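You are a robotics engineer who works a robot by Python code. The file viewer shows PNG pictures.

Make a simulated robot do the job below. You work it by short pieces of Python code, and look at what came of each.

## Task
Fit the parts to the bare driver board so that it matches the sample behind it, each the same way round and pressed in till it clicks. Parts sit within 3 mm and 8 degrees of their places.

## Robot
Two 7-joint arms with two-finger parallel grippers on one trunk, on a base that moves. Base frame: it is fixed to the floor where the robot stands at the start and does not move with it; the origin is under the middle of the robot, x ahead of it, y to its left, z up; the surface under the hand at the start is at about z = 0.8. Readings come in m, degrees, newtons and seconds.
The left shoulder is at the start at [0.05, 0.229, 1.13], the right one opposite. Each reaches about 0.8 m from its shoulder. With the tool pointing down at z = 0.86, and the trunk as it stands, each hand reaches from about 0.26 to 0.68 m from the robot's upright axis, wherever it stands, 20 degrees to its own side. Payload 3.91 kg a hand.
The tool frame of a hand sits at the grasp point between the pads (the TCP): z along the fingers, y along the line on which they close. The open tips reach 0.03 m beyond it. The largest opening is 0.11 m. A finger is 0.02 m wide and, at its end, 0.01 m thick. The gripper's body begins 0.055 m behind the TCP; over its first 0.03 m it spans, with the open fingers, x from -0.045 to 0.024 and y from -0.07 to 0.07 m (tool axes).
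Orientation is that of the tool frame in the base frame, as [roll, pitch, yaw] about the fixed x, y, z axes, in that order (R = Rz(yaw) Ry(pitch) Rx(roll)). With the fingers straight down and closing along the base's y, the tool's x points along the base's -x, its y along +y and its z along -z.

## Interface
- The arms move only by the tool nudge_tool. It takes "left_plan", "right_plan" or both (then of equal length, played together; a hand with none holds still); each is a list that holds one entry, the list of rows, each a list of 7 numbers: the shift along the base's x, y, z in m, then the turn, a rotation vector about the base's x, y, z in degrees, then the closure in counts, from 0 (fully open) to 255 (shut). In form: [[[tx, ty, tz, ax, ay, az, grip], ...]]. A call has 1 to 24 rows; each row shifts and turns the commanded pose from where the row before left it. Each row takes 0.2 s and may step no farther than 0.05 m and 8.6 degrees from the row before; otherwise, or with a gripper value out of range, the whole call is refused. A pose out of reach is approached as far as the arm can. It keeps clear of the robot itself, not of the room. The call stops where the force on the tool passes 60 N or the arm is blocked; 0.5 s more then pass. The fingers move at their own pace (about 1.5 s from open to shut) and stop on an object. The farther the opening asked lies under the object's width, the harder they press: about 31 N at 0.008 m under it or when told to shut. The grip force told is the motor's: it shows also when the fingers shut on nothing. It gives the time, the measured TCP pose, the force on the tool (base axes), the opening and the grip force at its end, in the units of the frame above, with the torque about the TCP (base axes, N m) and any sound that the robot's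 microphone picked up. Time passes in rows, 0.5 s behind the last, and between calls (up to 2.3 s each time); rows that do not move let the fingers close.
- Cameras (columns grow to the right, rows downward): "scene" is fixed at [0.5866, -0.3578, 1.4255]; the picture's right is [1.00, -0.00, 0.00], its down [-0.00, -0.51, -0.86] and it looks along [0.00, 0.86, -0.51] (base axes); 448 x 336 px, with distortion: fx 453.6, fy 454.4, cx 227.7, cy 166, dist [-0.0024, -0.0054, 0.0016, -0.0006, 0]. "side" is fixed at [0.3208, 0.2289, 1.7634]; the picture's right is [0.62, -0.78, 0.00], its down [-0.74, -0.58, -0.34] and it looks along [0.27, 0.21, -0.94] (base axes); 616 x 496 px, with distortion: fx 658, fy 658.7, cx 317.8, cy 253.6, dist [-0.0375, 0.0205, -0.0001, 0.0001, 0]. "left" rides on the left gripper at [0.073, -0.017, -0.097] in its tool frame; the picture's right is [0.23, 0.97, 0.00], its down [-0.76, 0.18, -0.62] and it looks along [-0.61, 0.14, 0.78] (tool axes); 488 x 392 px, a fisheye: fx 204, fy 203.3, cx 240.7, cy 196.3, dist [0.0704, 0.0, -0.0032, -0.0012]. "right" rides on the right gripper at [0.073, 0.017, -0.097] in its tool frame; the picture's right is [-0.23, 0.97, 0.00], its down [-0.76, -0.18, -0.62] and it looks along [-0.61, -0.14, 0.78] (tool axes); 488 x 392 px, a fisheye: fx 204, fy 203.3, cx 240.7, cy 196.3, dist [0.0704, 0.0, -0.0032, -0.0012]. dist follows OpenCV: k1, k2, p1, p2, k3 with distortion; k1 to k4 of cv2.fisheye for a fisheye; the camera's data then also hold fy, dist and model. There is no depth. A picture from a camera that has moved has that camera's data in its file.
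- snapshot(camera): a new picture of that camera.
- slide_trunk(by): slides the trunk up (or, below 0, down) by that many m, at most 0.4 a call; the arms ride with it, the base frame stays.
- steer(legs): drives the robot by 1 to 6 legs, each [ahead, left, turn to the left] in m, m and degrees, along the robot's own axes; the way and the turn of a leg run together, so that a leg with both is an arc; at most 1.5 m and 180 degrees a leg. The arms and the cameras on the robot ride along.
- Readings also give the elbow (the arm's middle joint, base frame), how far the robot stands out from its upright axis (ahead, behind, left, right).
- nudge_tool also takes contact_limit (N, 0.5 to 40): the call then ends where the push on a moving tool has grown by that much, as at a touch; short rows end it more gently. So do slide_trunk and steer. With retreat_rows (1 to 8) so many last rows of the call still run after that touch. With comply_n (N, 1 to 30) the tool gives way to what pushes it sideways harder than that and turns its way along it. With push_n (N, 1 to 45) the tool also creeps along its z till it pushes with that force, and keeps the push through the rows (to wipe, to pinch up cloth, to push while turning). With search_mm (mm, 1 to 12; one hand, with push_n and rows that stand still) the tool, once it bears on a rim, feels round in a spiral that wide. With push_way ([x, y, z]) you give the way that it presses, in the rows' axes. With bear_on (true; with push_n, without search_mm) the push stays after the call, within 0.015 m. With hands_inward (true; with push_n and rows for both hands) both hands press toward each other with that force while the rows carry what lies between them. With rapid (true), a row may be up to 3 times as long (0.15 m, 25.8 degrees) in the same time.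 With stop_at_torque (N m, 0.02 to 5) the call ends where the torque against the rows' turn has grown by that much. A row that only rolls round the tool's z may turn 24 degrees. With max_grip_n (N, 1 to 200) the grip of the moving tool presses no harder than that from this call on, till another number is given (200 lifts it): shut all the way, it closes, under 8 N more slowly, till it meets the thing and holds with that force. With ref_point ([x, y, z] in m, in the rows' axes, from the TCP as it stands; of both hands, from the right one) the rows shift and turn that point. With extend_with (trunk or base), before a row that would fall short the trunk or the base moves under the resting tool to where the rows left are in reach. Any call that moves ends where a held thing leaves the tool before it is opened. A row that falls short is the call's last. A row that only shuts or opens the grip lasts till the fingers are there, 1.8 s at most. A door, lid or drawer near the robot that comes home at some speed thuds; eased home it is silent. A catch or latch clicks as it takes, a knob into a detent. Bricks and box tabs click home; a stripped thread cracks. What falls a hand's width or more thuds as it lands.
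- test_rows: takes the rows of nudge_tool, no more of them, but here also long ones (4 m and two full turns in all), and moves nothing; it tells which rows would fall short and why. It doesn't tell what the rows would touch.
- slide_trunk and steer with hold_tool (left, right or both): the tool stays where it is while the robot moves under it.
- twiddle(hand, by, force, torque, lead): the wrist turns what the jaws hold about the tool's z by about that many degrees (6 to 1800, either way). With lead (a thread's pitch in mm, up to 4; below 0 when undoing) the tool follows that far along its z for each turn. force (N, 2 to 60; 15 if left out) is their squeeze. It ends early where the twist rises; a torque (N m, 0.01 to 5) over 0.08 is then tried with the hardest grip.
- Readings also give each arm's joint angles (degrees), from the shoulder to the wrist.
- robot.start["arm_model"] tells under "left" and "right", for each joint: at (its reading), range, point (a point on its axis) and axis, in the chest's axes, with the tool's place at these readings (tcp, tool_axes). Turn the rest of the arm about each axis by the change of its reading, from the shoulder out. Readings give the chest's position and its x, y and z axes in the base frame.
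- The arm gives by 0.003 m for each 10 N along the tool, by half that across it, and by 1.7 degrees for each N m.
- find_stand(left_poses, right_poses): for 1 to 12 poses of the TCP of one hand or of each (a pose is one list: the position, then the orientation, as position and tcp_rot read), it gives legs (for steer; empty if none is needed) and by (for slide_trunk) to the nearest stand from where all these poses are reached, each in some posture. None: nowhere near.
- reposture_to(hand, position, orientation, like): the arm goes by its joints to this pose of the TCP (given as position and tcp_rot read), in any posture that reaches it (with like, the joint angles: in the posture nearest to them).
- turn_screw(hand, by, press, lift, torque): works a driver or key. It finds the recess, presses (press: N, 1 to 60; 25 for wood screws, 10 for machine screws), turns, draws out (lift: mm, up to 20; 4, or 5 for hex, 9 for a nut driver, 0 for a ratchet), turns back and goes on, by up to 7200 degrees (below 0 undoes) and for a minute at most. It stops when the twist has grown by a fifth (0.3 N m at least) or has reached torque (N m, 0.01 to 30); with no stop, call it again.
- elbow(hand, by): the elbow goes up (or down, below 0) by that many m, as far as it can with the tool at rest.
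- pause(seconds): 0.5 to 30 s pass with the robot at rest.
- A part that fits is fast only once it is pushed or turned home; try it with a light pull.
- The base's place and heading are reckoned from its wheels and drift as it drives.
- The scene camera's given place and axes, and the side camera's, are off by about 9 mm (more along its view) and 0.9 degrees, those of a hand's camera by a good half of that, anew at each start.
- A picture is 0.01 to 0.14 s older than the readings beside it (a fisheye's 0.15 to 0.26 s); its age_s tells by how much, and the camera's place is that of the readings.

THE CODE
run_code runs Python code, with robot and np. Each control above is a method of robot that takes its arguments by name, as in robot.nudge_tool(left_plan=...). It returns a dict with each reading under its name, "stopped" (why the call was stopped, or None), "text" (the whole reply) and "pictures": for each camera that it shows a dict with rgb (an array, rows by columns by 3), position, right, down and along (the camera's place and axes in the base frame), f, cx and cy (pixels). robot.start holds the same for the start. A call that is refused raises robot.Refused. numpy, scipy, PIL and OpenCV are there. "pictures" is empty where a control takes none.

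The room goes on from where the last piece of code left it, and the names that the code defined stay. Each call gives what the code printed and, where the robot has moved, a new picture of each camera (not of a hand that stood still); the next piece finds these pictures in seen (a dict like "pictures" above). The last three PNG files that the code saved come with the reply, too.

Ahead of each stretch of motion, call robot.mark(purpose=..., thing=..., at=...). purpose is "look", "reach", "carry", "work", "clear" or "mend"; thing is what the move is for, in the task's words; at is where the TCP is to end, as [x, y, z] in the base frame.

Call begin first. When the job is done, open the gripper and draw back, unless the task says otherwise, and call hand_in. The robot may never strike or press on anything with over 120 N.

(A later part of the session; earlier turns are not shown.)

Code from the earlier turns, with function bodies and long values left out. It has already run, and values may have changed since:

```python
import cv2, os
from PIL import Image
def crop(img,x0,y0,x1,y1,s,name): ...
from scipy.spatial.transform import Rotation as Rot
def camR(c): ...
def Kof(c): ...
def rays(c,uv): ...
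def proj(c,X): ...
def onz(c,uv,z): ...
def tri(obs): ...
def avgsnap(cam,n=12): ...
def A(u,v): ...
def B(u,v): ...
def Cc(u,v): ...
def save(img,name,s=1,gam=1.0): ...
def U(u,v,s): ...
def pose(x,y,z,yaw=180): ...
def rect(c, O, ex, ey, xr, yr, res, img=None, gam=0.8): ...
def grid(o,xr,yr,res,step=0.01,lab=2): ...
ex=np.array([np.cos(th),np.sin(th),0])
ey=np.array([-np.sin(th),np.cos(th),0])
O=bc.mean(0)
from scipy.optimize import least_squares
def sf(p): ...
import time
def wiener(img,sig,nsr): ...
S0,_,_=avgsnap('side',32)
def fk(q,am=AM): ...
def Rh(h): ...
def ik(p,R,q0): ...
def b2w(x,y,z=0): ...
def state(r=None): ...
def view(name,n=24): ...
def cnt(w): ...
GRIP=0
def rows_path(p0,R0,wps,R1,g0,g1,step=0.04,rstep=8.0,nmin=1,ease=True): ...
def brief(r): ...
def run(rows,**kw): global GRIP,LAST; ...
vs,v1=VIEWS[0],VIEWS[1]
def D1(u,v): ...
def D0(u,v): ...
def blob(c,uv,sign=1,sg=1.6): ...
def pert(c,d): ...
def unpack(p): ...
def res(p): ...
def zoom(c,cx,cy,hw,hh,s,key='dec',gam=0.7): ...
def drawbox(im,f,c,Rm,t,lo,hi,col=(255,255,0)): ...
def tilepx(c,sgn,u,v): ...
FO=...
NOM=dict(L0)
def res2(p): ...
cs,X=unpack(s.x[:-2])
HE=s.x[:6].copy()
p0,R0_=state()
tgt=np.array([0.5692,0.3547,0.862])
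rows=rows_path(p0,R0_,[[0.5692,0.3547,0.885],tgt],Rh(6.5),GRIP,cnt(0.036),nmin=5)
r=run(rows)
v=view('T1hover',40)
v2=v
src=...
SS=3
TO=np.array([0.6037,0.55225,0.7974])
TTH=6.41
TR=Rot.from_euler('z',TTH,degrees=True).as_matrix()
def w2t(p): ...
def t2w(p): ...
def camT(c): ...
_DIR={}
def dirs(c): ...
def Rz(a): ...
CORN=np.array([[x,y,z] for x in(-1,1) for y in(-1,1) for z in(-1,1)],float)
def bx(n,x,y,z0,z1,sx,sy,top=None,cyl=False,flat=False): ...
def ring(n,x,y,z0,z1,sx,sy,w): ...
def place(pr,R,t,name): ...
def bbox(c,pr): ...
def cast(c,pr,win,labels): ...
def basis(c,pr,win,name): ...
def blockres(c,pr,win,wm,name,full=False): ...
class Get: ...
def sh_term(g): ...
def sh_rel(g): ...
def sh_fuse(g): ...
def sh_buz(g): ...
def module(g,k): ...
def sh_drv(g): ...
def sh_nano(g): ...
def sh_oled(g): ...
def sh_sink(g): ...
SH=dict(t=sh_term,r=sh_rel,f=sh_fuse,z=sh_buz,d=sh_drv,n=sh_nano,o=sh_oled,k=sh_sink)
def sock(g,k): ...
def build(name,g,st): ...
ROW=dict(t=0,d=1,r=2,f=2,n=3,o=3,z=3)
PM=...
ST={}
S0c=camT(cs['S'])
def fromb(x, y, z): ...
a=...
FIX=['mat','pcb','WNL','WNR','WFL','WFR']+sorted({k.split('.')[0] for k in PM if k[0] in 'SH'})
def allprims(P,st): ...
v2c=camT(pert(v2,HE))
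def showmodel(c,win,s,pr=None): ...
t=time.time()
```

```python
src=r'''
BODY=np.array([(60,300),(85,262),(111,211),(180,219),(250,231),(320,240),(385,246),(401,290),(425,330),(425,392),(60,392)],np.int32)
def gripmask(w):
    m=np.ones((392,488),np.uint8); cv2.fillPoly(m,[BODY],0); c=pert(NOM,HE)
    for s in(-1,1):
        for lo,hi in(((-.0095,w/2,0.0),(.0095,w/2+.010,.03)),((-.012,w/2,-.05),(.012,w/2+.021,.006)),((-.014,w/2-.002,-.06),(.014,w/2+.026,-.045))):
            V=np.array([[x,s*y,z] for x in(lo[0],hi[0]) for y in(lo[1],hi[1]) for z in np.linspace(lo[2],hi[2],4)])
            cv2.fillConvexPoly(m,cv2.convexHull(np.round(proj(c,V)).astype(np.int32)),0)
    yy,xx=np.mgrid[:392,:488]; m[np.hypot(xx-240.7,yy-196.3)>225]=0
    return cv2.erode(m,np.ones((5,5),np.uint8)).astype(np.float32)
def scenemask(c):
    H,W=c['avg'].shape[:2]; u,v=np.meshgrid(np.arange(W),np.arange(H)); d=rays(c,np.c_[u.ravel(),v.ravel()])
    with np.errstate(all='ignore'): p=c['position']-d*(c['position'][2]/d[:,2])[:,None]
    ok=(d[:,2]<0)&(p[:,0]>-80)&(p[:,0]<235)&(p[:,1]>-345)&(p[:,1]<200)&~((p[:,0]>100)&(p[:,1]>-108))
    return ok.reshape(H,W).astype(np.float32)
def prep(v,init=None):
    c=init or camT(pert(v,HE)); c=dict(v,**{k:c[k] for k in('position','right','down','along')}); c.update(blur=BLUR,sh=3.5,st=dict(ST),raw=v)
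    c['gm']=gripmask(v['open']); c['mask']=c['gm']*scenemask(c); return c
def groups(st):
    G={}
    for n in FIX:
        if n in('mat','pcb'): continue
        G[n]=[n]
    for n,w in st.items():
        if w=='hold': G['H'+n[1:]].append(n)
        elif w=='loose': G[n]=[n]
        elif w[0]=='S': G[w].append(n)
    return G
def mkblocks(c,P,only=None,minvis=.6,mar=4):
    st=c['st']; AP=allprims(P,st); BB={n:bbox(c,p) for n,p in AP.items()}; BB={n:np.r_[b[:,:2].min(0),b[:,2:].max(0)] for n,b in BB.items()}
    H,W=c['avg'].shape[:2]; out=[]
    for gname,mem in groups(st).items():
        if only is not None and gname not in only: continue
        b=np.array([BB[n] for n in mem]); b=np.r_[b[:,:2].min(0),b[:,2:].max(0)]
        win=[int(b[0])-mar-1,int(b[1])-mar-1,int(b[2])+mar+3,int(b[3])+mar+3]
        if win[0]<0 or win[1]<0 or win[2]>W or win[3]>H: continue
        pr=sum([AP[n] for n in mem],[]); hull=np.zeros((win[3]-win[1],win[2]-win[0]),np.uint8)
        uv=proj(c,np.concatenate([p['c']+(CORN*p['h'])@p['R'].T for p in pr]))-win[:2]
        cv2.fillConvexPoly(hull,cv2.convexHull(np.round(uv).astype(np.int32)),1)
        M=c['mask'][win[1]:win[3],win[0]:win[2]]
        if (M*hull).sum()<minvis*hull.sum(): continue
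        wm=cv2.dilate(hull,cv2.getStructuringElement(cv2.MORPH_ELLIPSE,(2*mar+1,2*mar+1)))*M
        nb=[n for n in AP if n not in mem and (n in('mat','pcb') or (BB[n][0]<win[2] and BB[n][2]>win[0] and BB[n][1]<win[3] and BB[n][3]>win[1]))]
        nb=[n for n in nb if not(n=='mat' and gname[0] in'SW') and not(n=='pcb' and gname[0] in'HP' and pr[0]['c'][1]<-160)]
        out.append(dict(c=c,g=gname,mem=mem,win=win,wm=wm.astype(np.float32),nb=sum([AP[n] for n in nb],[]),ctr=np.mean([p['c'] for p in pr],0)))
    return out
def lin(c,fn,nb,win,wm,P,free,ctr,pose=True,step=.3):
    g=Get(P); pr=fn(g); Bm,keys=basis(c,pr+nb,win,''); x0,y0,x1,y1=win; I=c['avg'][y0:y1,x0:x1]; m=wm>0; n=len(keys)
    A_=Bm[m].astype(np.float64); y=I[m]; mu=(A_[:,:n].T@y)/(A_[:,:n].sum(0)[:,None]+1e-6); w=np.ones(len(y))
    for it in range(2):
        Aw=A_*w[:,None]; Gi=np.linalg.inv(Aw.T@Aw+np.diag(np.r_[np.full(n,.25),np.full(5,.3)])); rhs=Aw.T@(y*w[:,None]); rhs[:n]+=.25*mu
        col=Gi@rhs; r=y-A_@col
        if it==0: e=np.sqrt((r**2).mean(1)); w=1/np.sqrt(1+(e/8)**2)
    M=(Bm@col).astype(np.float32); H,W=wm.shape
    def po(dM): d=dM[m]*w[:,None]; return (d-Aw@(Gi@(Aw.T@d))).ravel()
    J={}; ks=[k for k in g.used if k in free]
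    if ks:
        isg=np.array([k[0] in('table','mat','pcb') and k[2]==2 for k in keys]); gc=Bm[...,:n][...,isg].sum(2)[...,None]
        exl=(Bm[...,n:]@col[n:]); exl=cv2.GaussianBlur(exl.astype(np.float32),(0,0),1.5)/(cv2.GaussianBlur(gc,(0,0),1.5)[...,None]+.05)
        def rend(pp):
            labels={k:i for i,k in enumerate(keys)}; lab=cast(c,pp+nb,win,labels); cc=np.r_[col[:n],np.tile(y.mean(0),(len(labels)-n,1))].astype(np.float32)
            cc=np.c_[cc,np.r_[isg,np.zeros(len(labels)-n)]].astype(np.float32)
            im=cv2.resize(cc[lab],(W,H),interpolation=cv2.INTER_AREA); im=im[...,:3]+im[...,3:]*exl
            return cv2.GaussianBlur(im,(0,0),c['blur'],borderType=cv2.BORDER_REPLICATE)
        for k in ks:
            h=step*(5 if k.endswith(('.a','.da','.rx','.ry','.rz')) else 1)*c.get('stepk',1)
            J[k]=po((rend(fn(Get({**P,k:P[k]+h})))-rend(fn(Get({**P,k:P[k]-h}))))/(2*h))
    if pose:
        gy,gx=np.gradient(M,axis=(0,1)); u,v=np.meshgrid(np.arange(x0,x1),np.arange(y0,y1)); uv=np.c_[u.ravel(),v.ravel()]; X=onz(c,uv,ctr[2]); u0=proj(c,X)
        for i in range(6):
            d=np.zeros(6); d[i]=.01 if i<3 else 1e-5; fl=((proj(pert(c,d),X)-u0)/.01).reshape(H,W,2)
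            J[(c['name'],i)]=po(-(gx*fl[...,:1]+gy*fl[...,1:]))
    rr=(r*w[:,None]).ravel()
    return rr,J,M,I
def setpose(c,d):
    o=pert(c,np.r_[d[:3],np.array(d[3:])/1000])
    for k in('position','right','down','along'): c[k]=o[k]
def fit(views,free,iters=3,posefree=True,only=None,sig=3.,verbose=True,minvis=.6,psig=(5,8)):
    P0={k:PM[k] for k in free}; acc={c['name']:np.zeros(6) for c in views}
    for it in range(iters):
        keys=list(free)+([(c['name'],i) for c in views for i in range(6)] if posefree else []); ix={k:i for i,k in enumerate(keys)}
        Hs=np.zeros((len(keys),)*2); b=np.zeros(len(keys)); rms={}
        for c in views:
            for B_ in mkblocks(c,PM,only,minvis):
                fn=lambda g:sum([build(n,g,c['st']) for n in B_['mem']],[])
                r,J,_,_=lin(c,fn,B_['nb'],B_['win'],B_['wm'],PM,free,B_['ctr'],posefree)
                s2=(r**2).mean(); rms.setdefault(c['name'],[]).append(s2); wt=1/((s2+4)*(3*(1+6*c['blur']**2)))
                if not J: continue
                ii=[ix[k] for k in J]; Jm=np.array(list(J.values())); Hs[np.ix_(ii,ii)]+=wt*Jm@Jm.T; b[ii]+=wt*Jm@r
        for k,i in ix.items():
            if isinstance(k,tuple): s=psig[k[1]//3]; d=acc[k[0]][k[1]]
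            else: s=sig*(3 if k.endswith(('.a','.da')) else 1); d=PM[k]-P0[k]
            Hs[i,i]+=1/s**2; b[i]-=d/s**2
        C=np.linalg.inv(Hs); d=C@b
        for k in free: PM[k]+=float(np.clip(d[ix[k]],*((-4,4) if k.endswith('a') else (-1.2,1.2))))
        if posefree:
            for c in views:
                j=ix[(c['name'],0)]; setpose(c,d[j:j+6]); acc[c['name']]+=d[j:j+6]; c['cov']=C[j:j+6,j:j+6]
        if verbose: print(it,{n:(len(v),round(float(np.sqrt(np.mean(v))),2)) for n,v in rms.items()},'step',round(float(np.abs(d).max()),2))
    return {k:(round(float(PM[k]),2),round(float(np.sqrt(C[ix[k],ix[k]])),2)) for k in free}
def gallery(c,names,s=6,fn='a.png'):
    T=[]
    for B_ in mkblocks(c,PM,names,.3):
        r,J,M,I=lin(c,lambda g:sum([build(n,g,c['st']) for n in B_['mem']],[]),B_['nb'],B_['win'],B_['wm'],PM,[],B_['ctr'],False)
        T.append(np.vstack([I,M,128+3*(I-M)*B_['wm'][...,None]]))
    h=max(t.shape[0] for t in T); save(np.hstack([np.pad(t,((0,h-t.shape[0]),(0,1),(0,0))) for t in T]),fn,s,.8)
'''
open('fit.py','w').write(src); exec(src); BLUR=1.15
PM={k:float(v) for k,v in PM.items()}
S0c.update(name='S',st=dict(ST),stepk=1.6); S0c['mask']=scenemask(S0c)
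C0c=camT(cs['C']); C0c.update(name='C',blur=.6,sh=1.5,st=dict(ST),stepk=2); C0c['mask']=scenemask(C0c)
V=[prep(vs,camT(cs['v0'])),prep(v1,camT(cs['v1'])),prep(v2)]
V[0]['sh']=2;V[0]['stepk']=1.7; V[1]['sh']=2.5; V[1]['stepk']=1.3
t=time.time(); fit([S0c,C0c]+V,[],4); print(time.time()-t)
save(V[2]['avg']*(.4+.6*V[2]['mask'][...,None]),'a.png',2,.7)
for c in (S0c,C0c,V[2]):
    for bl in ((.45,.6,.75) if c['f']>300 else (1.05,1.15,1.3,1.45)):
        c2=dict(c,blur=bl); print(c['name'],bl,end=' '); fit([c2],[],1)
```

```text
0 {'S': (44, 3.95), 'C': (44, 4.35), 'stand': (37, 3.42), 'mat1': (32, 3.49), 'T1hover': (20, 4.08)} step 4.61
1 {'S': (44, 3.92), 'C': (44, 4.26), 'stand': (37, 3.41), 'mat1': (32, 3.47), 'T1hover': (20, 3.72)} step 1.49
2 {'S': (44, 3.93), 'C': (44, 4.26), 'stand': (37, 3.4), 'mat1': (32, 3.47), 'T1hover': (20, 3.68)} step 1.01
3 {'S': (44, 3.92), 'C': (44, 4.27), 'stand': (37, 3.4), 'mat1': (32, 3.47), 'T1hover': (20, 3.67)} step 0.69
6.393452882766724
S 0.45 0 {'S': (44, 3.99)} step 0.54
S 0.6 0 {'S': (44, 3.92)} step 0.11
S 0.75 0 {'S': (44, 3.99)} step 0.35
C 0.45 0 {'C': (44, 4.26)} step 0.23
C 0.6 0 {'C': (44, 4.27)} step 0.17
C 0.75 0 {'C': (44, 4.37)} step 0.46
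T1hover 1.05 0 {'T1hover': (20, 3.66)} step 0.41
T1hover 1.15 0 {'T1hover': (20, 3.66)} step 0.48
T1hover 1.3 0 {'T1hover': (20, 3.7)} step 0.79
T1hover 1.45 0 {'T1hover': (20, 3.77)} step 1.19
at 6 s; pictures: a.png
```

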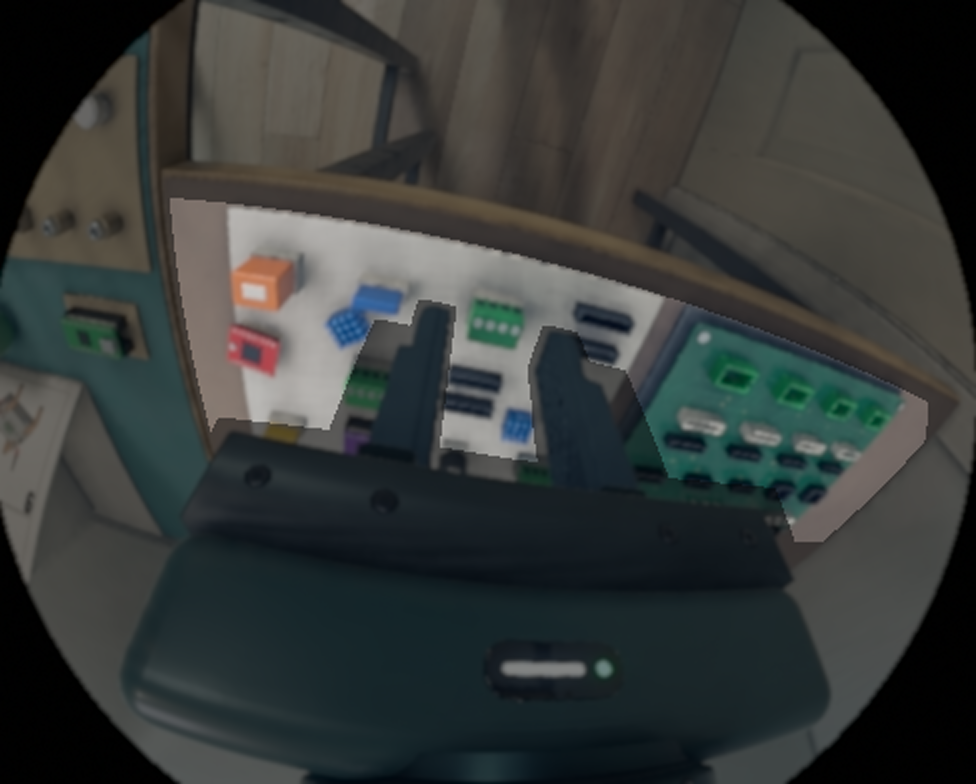

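```python
src=open('fit.py').read().replace("(.012,w/2+.021,.006)","(.012,w/2+.016,.006)").replace("(.014,w/2+.026,-.045)","(.014,w/2+.02,-.048)"); open('fit.py','w').write(src); exec(src)
for c in V: c['gm']=gripmask(c['open']); c['mask']=c['gm']*scenemask(c)
NOTFREE={'b.wx','b.wy','t.pz','t.px','t.py','r.pz','r.px','r.py','f.pz','f.px','f.py','z.pz','z.px','m.pz','mat.x0','mat.x1','mat.y1','mat.y0','b.m','b.sx','b.sy','b.wh'}|{k+'.hz0' for k in 'trfzdno'}|{'Pk%d.z'%i for i in range(4)}|{'Pn0.z'}
free=[k for k in PM if k not in NOTFREE]
t=time.time(); o=fit([S0c,C0c]+V,free,5,sig=2); print(time.time()-t); print(o)
```

```text
0 {'S': (44, 3.92), 'C': (44, 4.27), 'stand': (37, 3.4), 'mat1': (33, 3.49), 'T1hover': (20, 3.66)} step 2.67
1 {'S': (44, 3.72), 'C': (44, 4.07), 'stand': (37, 3.27), 'mat1': (33, 3.27), 'T1hover': (20, 3.38)} step 1.64
2 {'S': (44, 3.67), 'C': (44, 4.03), 'stand': (37, 3.25), 'mat1': (33, 3.21), 'T1hover': (20, 3.28)} step 0.9
3 {'S': (44, 3.66), 'C': (44, 4.02), 'stand': (37, 3.24), 'mat1': (33, 3.19), 'T1hover': (20, 3.22)} step 0.69
4 {'S': (44, 3.66), 'C': (44, 4.02), 'stand': (37, 3.23), 'mat1': (33, 3.18), 'T1hover': (20, 3.2)} step 0.93
59.7210419178009
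{'t.z0': (9.91, 0.25), 't.z1': (22.2, 0.1), 't.sx': (13.56, 0.09), 't.sy': (20.24, 0.09), 't.scx': (-2.16, 0.05), 't.p': (5.08, 0.03), 't.sd': (3.98, 0.07), 't.ez': (13.71, 0.36), 't.kx': (12.55, 0.07), 't.ky': (21.99, 0.08), 'r.z0': (10.91, 0.47), 'r.z1': (26.5, 0.11), 'r.sx': (14.41, 0.14), 'r.sy': (19.77, 0.13), 'r.lx': (6.19, 0.12), 'r.ly': (10.22, 0.14), 'r.kx': (15.39, 0.09), 'r.ky': (20.48, 0.1), 'f.z0': (10.23, 0.42), 'f.z1': (20.99, 0.17), 'f.sx': (5.01, 0.12), 'f.sy': (17.91, 0.16), 'f.kx': (7.1, 0.08), 'f.ky': (20.55, 0.13), 'z.z0': (8.66, 0.38), 'z.z1': (19.49, 0.11), 'z.d': (16.46, 0.14), 'z.ld': (11.03, 0.12), 'z.kx': (13.63, 0.12), 'z.ky': (13.67, 0.15), 'm.hz': (6.45, 0.28), 'd.z1': (11.83, 0.12), 'd.sx': (21.16, 0.13), 'd.sy': (25.98, 0.11), 'd.r': (8.52, 0.02), 'd.hl': (22.98, 0.35), 'd.ky': (26.31, 0.05), 'd.cy': (0.09, 0.06), 'd.ch': (1.42, 0.13), 'd.cs': (10.64, 0.07), 'd.py': (10.09, 0.11), 'd.pd': (4.25, 0.23), 'n.z1': (11.72, 0.14), 'n.sx': (18.93, 0.2), 'n.sy': (43.09, 0.24), 'n.r': (7.99, 0.02), 'n.hl': (40.64, 0.41), 'n.ky': (44.65, 0.1), 'n.cy': (-1.89, 0.23), 'n.by': (-12.84, 0.14), 'n.uy': (17.87, 0.23), 'n.uh': (3.1, 0.29), 'o.z1': (10.17, 0.23), 'o.sx': (23.49, 0.36), 'o.sy': (33.3, 0.22), 'o.r': (10.08, 0.02), 'o.hl': (31.73, 0.58), 'o.ky': (34.3, 0.09), 'o.gh': (2.35, 0.28), 'o.gx': (16.93, 0.52), 'o.gy': (29.45, 0.26), 'o.yx': (6.58, 0.14), 'o.yw': (3.04, 0.2), 'k.s': (13.66, 0.07), 'k.w': (2.11, 0.07), 'k.zb': (5.35, 0.31), 'k.z1': (11.06, 0.13), 's.h': (8.12, 0.05), 's.w': (1.48, 0.03), 's.mw': (6.64, 0.03), 'b.z': (10.8, 0.06), 'b.wd': (5.68, 0.09), 'row0': (-57.76, 0.04), 'row1': (-17.36, 0.04), 'row2': (20.04, 0.05), 'row3': (57.58, 0.04), 'St0.y': (69.73, 0.12), 'St1.y': (23.18, 0.11), 'St2.y': (-23.59, 0.1), 'St3.y': (-70.23, 0.09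), 'Sd0.y': (69.88, 0.11), 'Sd1.y': (23.39, 0.09), 'Sd2.y': (-23.59, 0.08), 'Sd3.y': (-70.08, 0.08), 'Sr0.y': (78.71, 0.1), 'Sr1.y': (38.09, 0.1), 'Sf0.y': (-2.31, 0.15), 'Sf1.y': (-40.69, 0.13), 'Sf2.y': (-79.02, 0.15), 'Sn0.y': (58.56, 0.11), 'So0.y': (-14.24, 0.08), 'Sz0.y': (-73.26, 0.11), 'Ht0.x': (-54.78, 0.06), 'Ht0.y': (-192.7, 0.06), 'Ht1.x': (-8.24, 0.06), 'Ht1.y': (-241.37, 0.06), 'Ht2.x': (38.28, 0.06), 'Ht2.y': (-144.14, 0.06), 'Ht3.x': (131.2, 0.07), 'Ht3.y': (-144.2, 0.09), 'Hr0.x': (-54.65, 0.06), 'Hr0.y': (-290.01, 0.07), 'Hr1.x': (84.72, 0.08), 'Hr1.y': (-241.33, 0.09), 'Hf0.x': (38.25, 0.09), 'Hf0.y': (-289.55, 0.12), 'Hf1.x': (84.62, 0.09), 'Hf1.y': (-144.41, 0.11), 'Hf2.x': (-54.54, 0.09), 'Hf2.y': (-241.25, 0.11), 'Hz0.x': (38.49, 0.06), 'Hz0.y': (-192.67, 0.05), 'Hd0.x': (38.44, 0.08), 'Hd0.y': (-241.33, 0.08), 'Hd1.x': (85.23, 0.06), 'Hd1.y': (-289.78, 0.07), 'Ho0.x': (98.81, 0.11), 'Ho0.y': (-193.7, 0.07), 'Hd2.x': (-54.59, 0.05), 'Hd2.y': (-143.98, 0.07), 'Hd3.x': (-7.95, 0.05), 'Hd3.y': (-192.63, 0.06), 'Hn1.x': (178.12, 0.05), 'Hn1.y': (-164.04, 0.07), 'Ho1.x': (178.09, 0.05), 'Ho1.y': (-257.08, 0.08), 'Pd2.x': (-12.18, 0.08), 'Pd2.y': (-302.73, 0.08), 'Pd2.a': (168.43, 0.33), 'Pd2.z': (-1.59, 0.16), 'Pd3.x': (162.56, 0.12), 'Pd3.y': (-226.2, 0.09), 'Pd3.a': (80.53, 0.59), 'Pd3.z': (-2.0, 0.21), 'Pn0.x': (139.71, 0.11), 'Pn0.y': (-289.35, 0.09), 'Pn0.a': (-107.67, 0.23), 'Pk0.x': (-15.97, 0.1), 'Pk0.y': (-141.81, 0.1), 'Pk0.a': (1.21, 0.65), 'Pk1.x': (7.4, 0.09), 'Pk1.y': (-164.14, 0.1), 'Pk1.a': (0.71, 0.61), 'Pk2.x': (-33.53, 0.09), 'Pk2.y': (-255.37, 0.08), 'Pk2.a': (32.88, 0.58), 'Pk3.x': (65.7, 0.11), 'Pk3.y': (-194.54, 0.1), 'Pk3.a': (30.19, 0.73)}
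at 6 s; pictures: none, as the robot has not moved
```

```python
gallery(V[2],['Ht0','Hr0','Hf2','Pd2','St3','Sd3'],5,'a.png')
def camM(c):
    M=np.eye(4); M[:3,:3]=camR(c).T; M[:3,3]=c['position']; return M
def mount():
    M=camM(pert(NOM,HE)); M[:3,3]*=1000; return M
def toolT(c): return camM(c)@np.linalg.inv(mount())
def hd(R): 
    e=Rot.from_matrix(R@Rh(0).T).as_euler('xyz',degrees=True); return e
def report(c):
    M=toolT(c); raw=c['raw']; g=camM(camT(raw)); Mn=camM(NOM); Mn[:3,3]*=1000; g=g@np.linalg.inv(Mn)
    print(c['name'],'vis',np.round(M[:3,3],2),np.round(hd(M[:3,:3]),2),'| read',np.round(w2t(raw['tp']),1),np.round(hd(TR.T@raw['tR']),2),'| cam',np.round(g[:3,3],1),np.round(hd(g[:3,:3]),2))
for c in V: report(c); print(np.sqrt(np.diag(c['cov'])))
for c in V:
    p,R,_=fk(c['raw']['q']); print(w2t(c['raw']['chest']+c['raw']['chestR'].T@p),hd(TR.T@c['raw']['chestR'].T@R), w2t(c['raw']['chest']+c['raw']['chestR']@p))
```

```text
stand vis [ -60.25 -261.03  271.44] [ -0.03  -0.08 -47.46] | read [ -62.8 -261.5  270. ] [ -0.     0.   -47.51] | cam [ -61.1 -262.1  271.4] [ -0.01  -0.08 -47.38]
[0.7271 0.6558 0.4132 1.6024 1.7247 1.0549]
mat1 vis [ -30.17 -189.18  143.41] [ 0.21 -0.05  0.85] | read [ -30.1 -187.7  143.1] [0.1  0.   0.79] | cam [ -29.3 -188.3  142.4] [0.11 0.02 0.75]
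[0.2619 0.3804 0.1414 1.4647 0.8579 0.4632]
T1hover vis [ -57.39 -194.22   65.58] [ 0.12 -0.11  0.42] | read [ -56.3 -192.3   63.1] [0.1  0.1  0.39] | cam [ -55.9 -193.8   63.1] [0.05 0.1  0.64]
[0.1873 0.3154 0.1013 1.67   0.7779 0.3937]
[-558.6626  210.8173  268.4679] [ 0.0178  0.027  34.6006] [ -61.9011 -261.9946  268.7507]
[-626.9177  252.4665  141.7836] [ 0.0398 -0.0738 82.9284] [ -29.897  -188.4219  141.8815]
[-625.6417  224.1239   61.6089] [ 0.0973  0.1839 82.4424] [ -57.815  -193.6079   61.6089]
at 6 s; pictures: a.png
```

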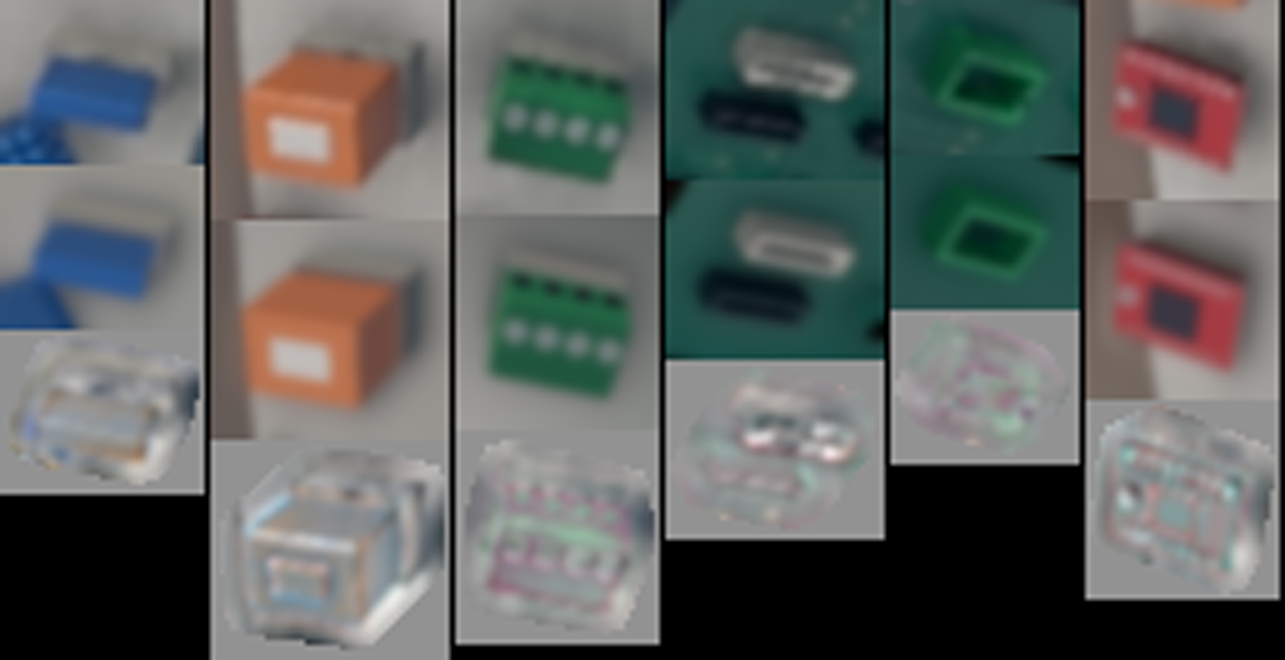

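```python
def shifts(c,pr=True):
    out=[]
    for B_ in mkblocks(c,PM,None,.75):
        r,J,M,I=lin(c,lambda g:sum([build(n,g,c['st']) for n in B_['mem']],[]),B_['nb'],B_['win'],B_['wm'],PM,[],B_['ctr'],True)
        Jm=np.array([J[(c['name'],i)] for i in (3,4)]); d=np.linalg.solve(Jm@Jm.T,Jm@r)
        uv=proj(c,B_['ctr'])[0]; s=proj(pert(c,np.r_[0,0,0,d/1000,0]),B_['ctr'])[0]-uv
        out.append((B_['g'],uv,s,B_['ctr']))
    if pr: print(c['name'],' '.join('%s(%d,%d):%.2f,%.2f'%(g,*uv,*s) for g,uv,s,_ in out))
    return out
SHF=[shifts(c,i==2) for i,c in enumerate(V)]
def rf(p):
    o=[]
    for i,c in enumerate(V):
        c2=pert(c,np.r_[p[4+6*i:7+6*i],p[7+6*i:10+6*i]/1000]); c2['f']=c['f']*(1+p[0]/100); c2['fy']=c['fy']*(1+p[0]/100); c2['dist']=c['dist']+[p[1]/100,0,0,0]; c2['cx']+=p[2]; c2['cy']+=p[3]
        o+=[proj(c2,X)[0]-uv-s for g,uv,s,X in SHF[i]]
    return np.r_[np.ravel(o)/0.12,p[:4]/2]
s=least_squares(rf,np.zeros(22)); print(s.x[:4],np.sqrt(np.diag(np.linalg.inv(s.jac.T@s.jac)))[:4],s.x[4:].reshape(3,6),np.std(rf(np.zeros(22)))*.12,np.std(s.fun)*.12)
```

```text
T1hover WNL(449,202):-0.02,0.03 WNR(351,168):0.21,0.41 Hd2(297,166):0.08,0.12 Hd3(235,195):-0.17,-0.00 Hf2(191,144):0.21,-0.27 Hr0(136,136):0.00,-0.03 Ht0(247,156):-0.08,0.00 Sd0(418,228):-0.01,0.01 Sd1(399,225):0.11,0.10 Sd2(375,220):0.02,0.03 Sd3(346,215):0.02,0.00 Sr0(405,246):-0.01,0.01 St0(436,208):-0.20,-0.42 St1(418,202):-0.08,-0.35 St2(395,195):0.06,-0.29 St3(365,186):0.07,-0.23 Pd2(125,173):0.05,-0.06 Pk1(258,213):-0.05,0.28 Pk2(173,163):-0.05,0.12
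[-0.0593  0.1387  0.3952 -0.6367] [0.2225 0.1026 0.6554 0.3771] [[ 0.6137  0.7901  0.2359 -4.8919 -0.8578  1.3361]
 [ 0.1193  0.4127  0.2619 -4.9074 -1.5963  0.1418]
 [-0.3868  0.4448  0.2357 -5.87   -3.6725 -0.2878]] 0.1552308219574654 0.1473888101116543
at 6 s; pictures: none, as the robot has not moved
```

```python
LOG=[]
def rowsT(d,n,g0,g1=None,rv=(0,0,0)):
    g1=g0 if g1 is None else g1
    dw=TR@np.array(d,float)/1000; rw=TR@np.array(rv,float)
    return [[*map(float,dw/n),*map(float,rw/n),int(round(g0+(g1-g0)*(i+1)/n))] for i in range(n)]
def loc(name,n=24,extra=None,minvis=.6,iters=4):
    v=view(name,n); c=prep(v)
    if V:   # start from the given pose, moved by the offset found last time
        c['position']=c['position']+DOFF
    if extra is not None: c['mask']=c['mask']*extra(c)
    fit([c],[],iters,verbose=False,minvis=minvis,psig=(3,5)); V.append(c); report(c); return c
DOFF=np.array([-0.5,-0.5,1.5])
robot.mark(purpose="reach",thing="terminal block",at=list(map(float,t2w([-54.7,-192.7,43]))))
r=run(rowsT([2.0,1.5,-10],1,GRIP,rv=(0,0,-.4))+rowsT([.7,0,-12.6],2,GRIP),contact_limit=8)
c=loc('T1down')
a,f=zoom(c,245,185,70,50,8); Image.fromarray(a).save('a.png')
```

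```text
t 7.2 p [0.572, 0.3565, 0.839] rot [179.9, -0.1, -173.8] F [0.3, -0.7, 0.2] T [0.0, 0.02, 0.0] open 0.0353 gf 0.1 stopped None
   | left joints allow a turn about the tool's z of: [230.0, -100.0]
T1down vis [ -53.73 -192.66   40.66] [ 0.15  0.1  -0.03] | read [ -53.4 -191.    41.6] [ 0.1   0.1  -0.21] | cam [ -52.8 -191.9   41.3] [ 0.14  0.02 -0.09]
at 7 s; pictures: scene, left, side, a.png
```

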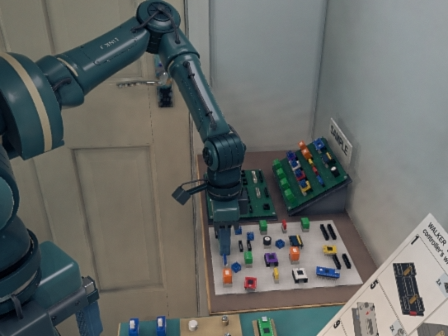

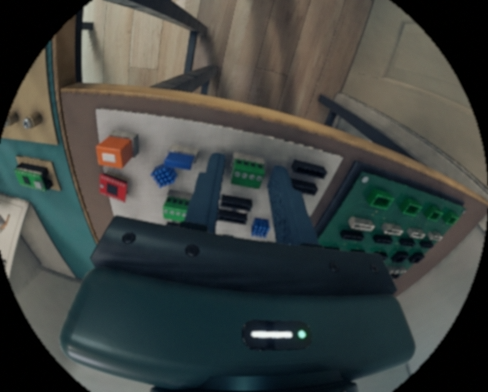

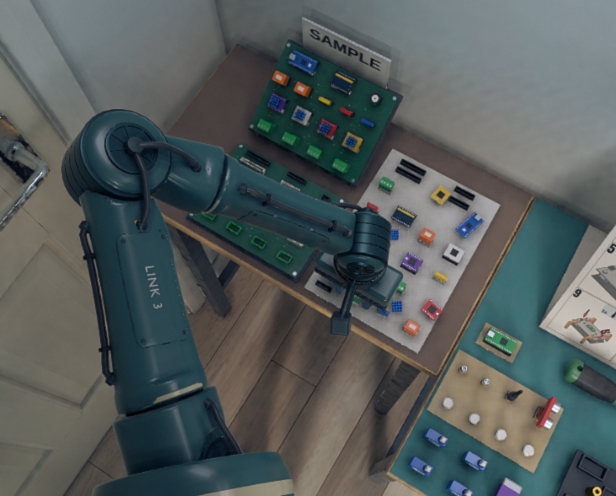

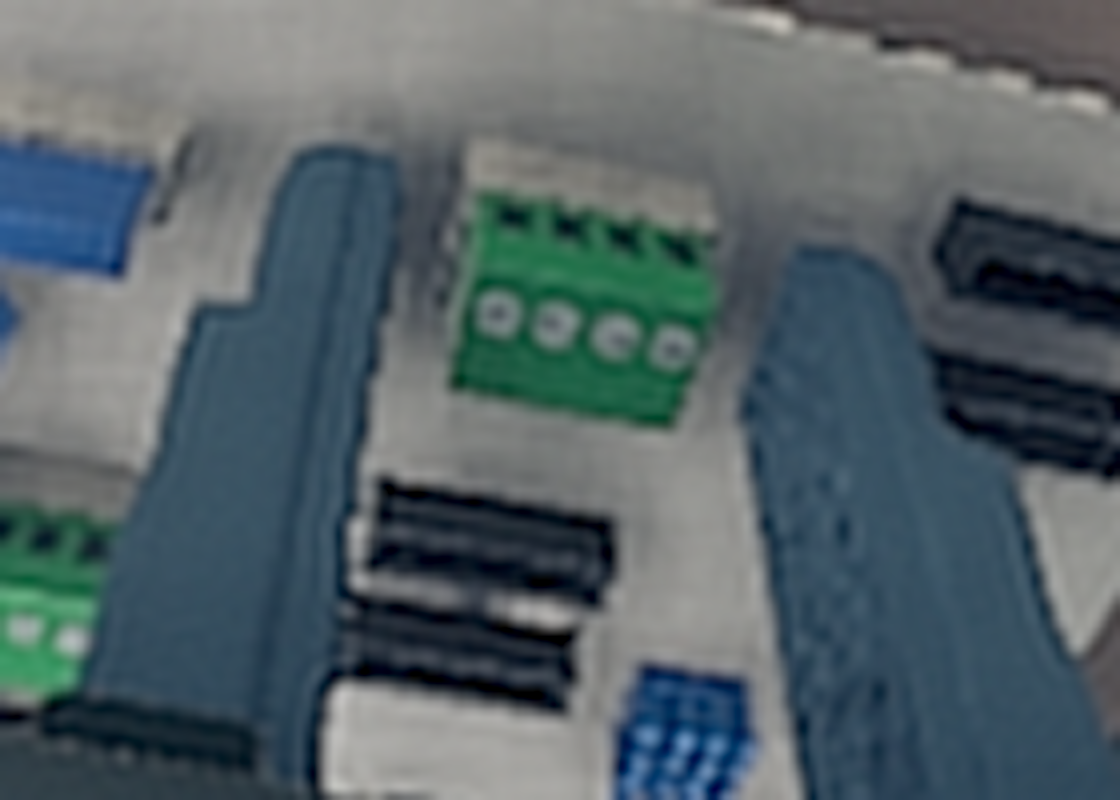

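```python
c2=loc('T1down2',12); print(c2['age_s'],c['age_s'],np.abs(c2['avg']-c['avg']).mean())
V.pop()
robot.mark(purpose="reach",thing="terminal block",at=list(map(float,t2w([-54.7,-192.7,42.5]))))
r=run(rowsT([-0.9,0,1.5],1,GRIP)+[[0,0,0,0,0,0,255],[0,0,0,0,0,0,255]])
c=loc('T1grip')
a,f=zoom(c,245,185,70,50,8); Image.fromarray(a).save('a.png')
```

```text
T1down2 vis [ -53.73 -192.66   40.67] [ 0.15  0.1  -0.03] | read [ -53.4 -191.    41.6] [ 0.1   0.1  -0.21] | cam [ -52.8 -191.9   41.3] [ 0.14  0.02 -0.09]
0.188 0.188 0.31178674
t 8.4 p [0.5699, 0.3549, 0.8394] rot [-180.0, -0.1, -173.8] F [0.0, -2.6, -0.3] T [-0.03, 0.07, 0.0] open 0.0223 gf 31.3 stopped None
   | left joints allow a turn about the tool's z of: [230.0, -100.0]
T1grip vis [ -55.12 -193.56   43.08] [-0.38  0.16  0.07] | read [ -55.6 -192.3   42. ] [-0.    0.1  -0.21] | cam [ -53.6 -193.3   43.3] [-0.08  0.03 -0.02]
at 8 s; pictures: scene, left, side, a.png
```

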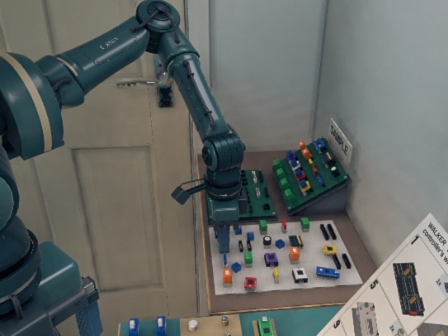

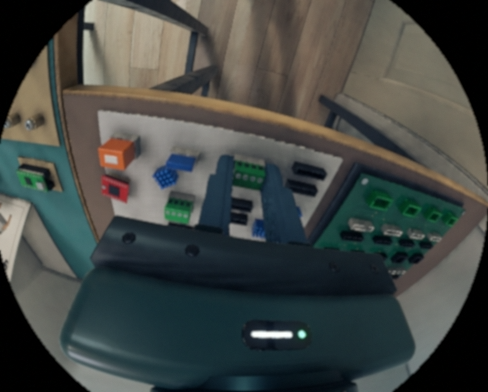

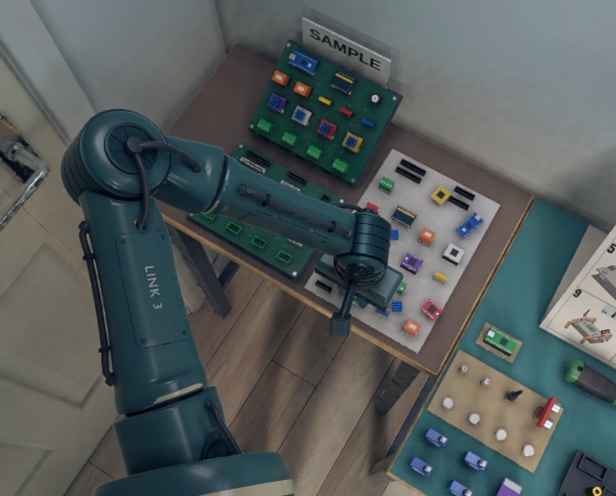

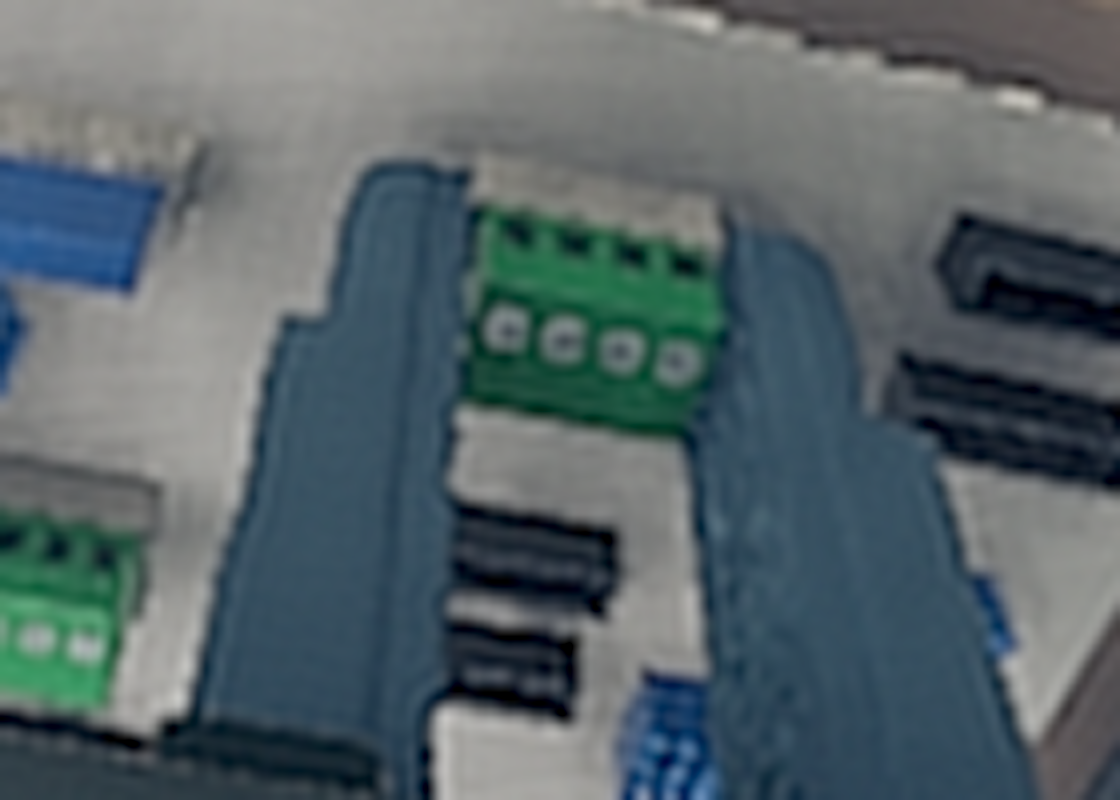

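```python
def fixedview(cam,n=8):
    c,_,_=avgsnap(cam,n); b=S0c if cam=='side' else C0c
    c.update({k:b[k] for k in('position','right','down','along','blur','sh')}); c['dec']=wiener(c['avg'],.55,1e-2); return c
cs1=fixedview('scene'); M=toolT(V[-1]); w=22.3/2
uv=proj(cs1,M[:3,3]+M[:3,:3]@[0,-20,25])[0]
a,f=zoom(cs1,uv[0],uv[1],22,22,16); b=a.copy()
drawbox(b,f,cs1,M[:3,:3],M[:3,3],(-9,-w-9.5,5),(9,-w,30))
Image.fromarray(np.hstack([a,b])).save('a.png')
c=V[-1]; a,f=zoom(c,248,178,40,32,14); b=a.copy()
for s_ in(-1,1): drawbox(b,f,c,M[:3,:3],M[:3,3],(-9,s_*w,5),(9,s_*(w+9.5),30))
drawbox(b,f,c,np.eye(3),np.array([PM['Ht0.x'],PM['Ht0.y'],0]),(-6.3,-11,0),(6.3,11,8.1),(255,0,0))
drawbox(b,f,c,np.eye(3),np.array([PM['Ht0.x'],PM['Ht0.y'],0]),(-6.8,-10.1,9.9),(6.8,10.1,22.2),(0,255,255))
Image.fromarray(a).save('b.png');Image.fromarray(b).save('c.png')
```

```text
at 8 s; pictures: a.png, b.png, c.png
```

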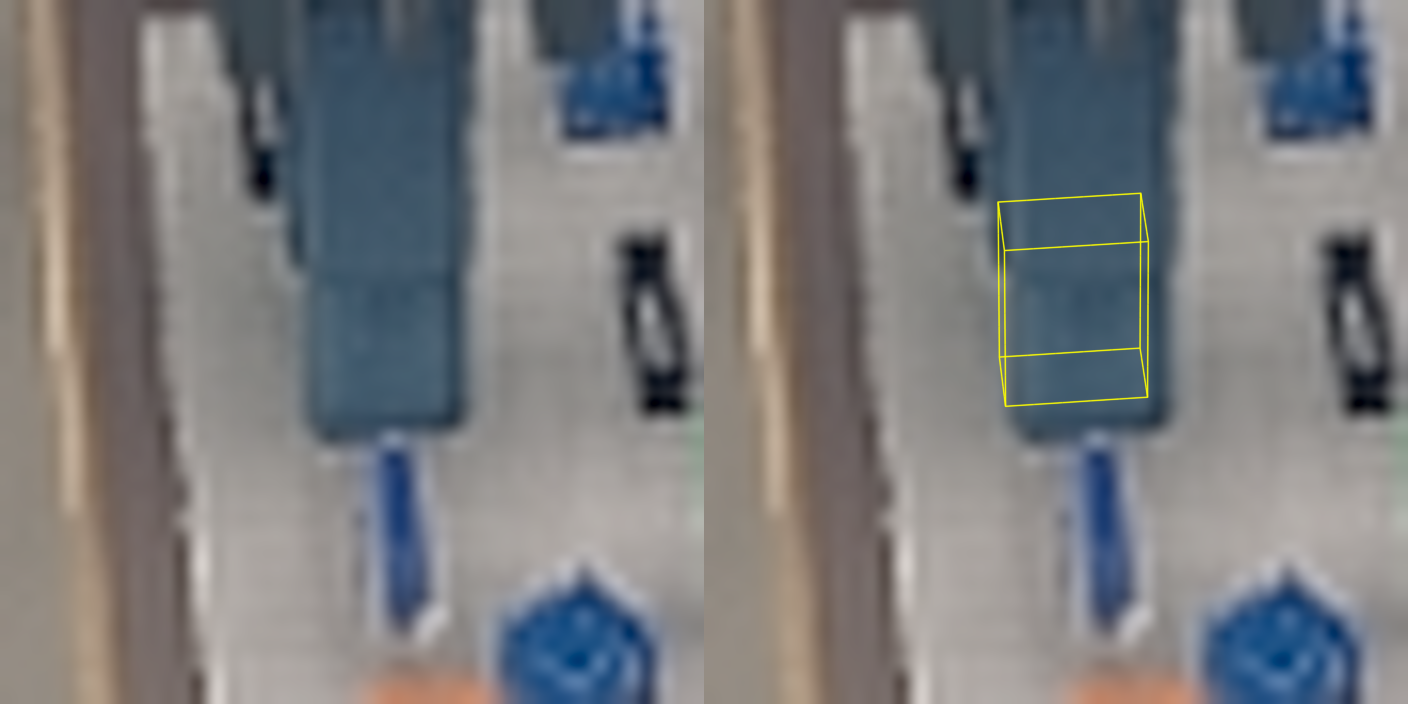

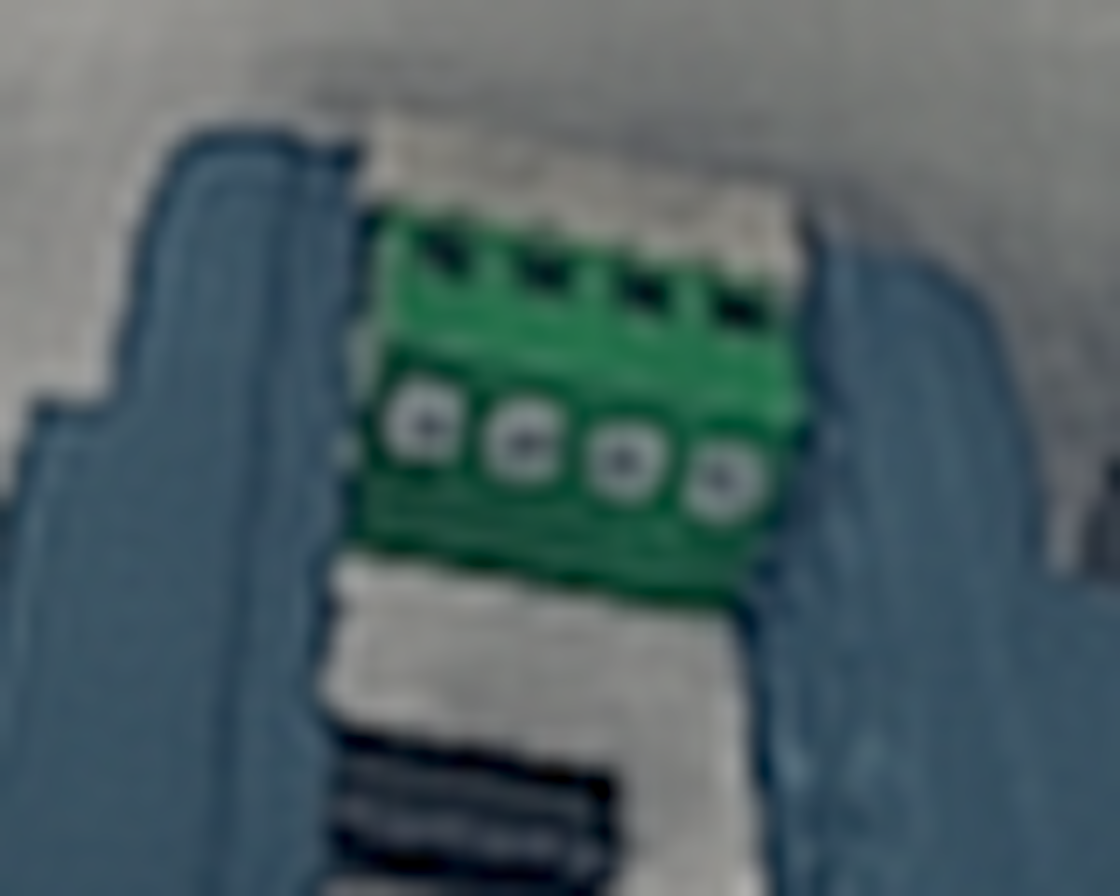

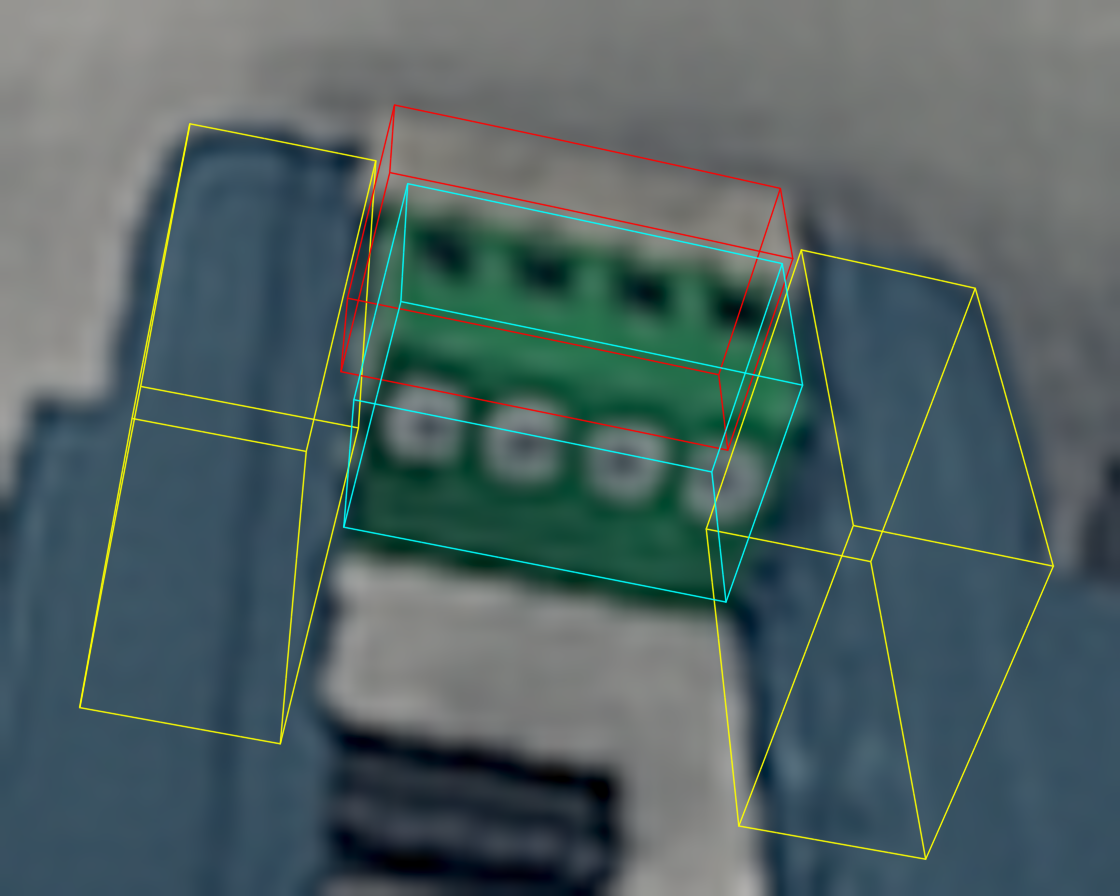

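```python
def zp(o,s,u,v): return np.array(o)+(np.array([u,v])+.5)/s-.5
FO2=FO+[(0.0223,-1,1,zp((208,146),14,358,148)),(0.0223,1,1,zp((208,146),14,815,235)),(0.0353,-1,1,zp((175,135),8,401,160)),(0.0353,1,1,zp((175,135),8,792,245)),(0.0353,-1,1,zp((215,130),11,107,278)),(0.0353,1,1,zp((215,130),11,652,393)),(0.0353,1,-1,zp((215,130),11,580,612))]
def r3(p):
    c=pert(NOM,np.r_[p[:3],HE[3:]]); return np.ravel([proj(c,[sx*p[3],sy*(w/2+p[4]),0.03])[0]-uv for w,sy,sx,uv in FO2])
s=least_squares(r3,np.r_[HE[:3],.009,0],x_scale=.001); print(s.x*1000,np.round(s.fun,1),np.sqrt(np.diag(np.linalg.inv(s.jac.T@s.jac)))*.5*1000)
HEo=HE.copy(); Mo=toolT(V[-1]); HE=np.r_[s.x[:3],HE[3:]]; M=toolT(V[-1]); print(M[:3,3]-Mo[:3,3]); w=22.3/2+s.x[4]*1000
uv=proj(cs1,M[:3,3]+M[:3,:3]@[0,-20,25])[0]
b,f=zoom(cs1,uv[0],uv[1],14,16,20); drawbox(b,f,cs1,M[:3,:3],M[:3,3],(-9.5,-w-10,5),(9.5,-w,30))
c=V[-2]; a,f=zoom(c,248,178,28,32,10)
drawbox(a,f,c,np.eye(3),np.array([PM['Ht0.x'],PM['Ht0.y'],0]),(-6.3,-11,0),(6.3,11,8.1),(255,0,0))
drawbox(a,f,c,np.eye(3),np.array([PM['Ht0.x'],PM['Ht0.y'],0]),(-6.8,-10.1,9.9),(6.8,10.1,22.2),(0,255,255))
Image.fromarray(np.hstack([b,a])).save('a.png')
```

```text
[-3.7007 -0.7461 -5.2823  9.1752  0.9131] [-0.2 -0.5 -0.2  0.2 -0.1 -0.5 -0.3 -0.3  0.4 -0.2  0.2 -0.   0.2  0.5 -0.1  1.  -0.3  0.2  0.5 -0.   0.1 -0.   0.2 -0.1 -0.5 -0.3] [0.1084 0.1782 0.9443 0.1567 0.2167]
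[ 1.1305  0.2912 -2.2182]
at 8 s; pictures: a.png
```

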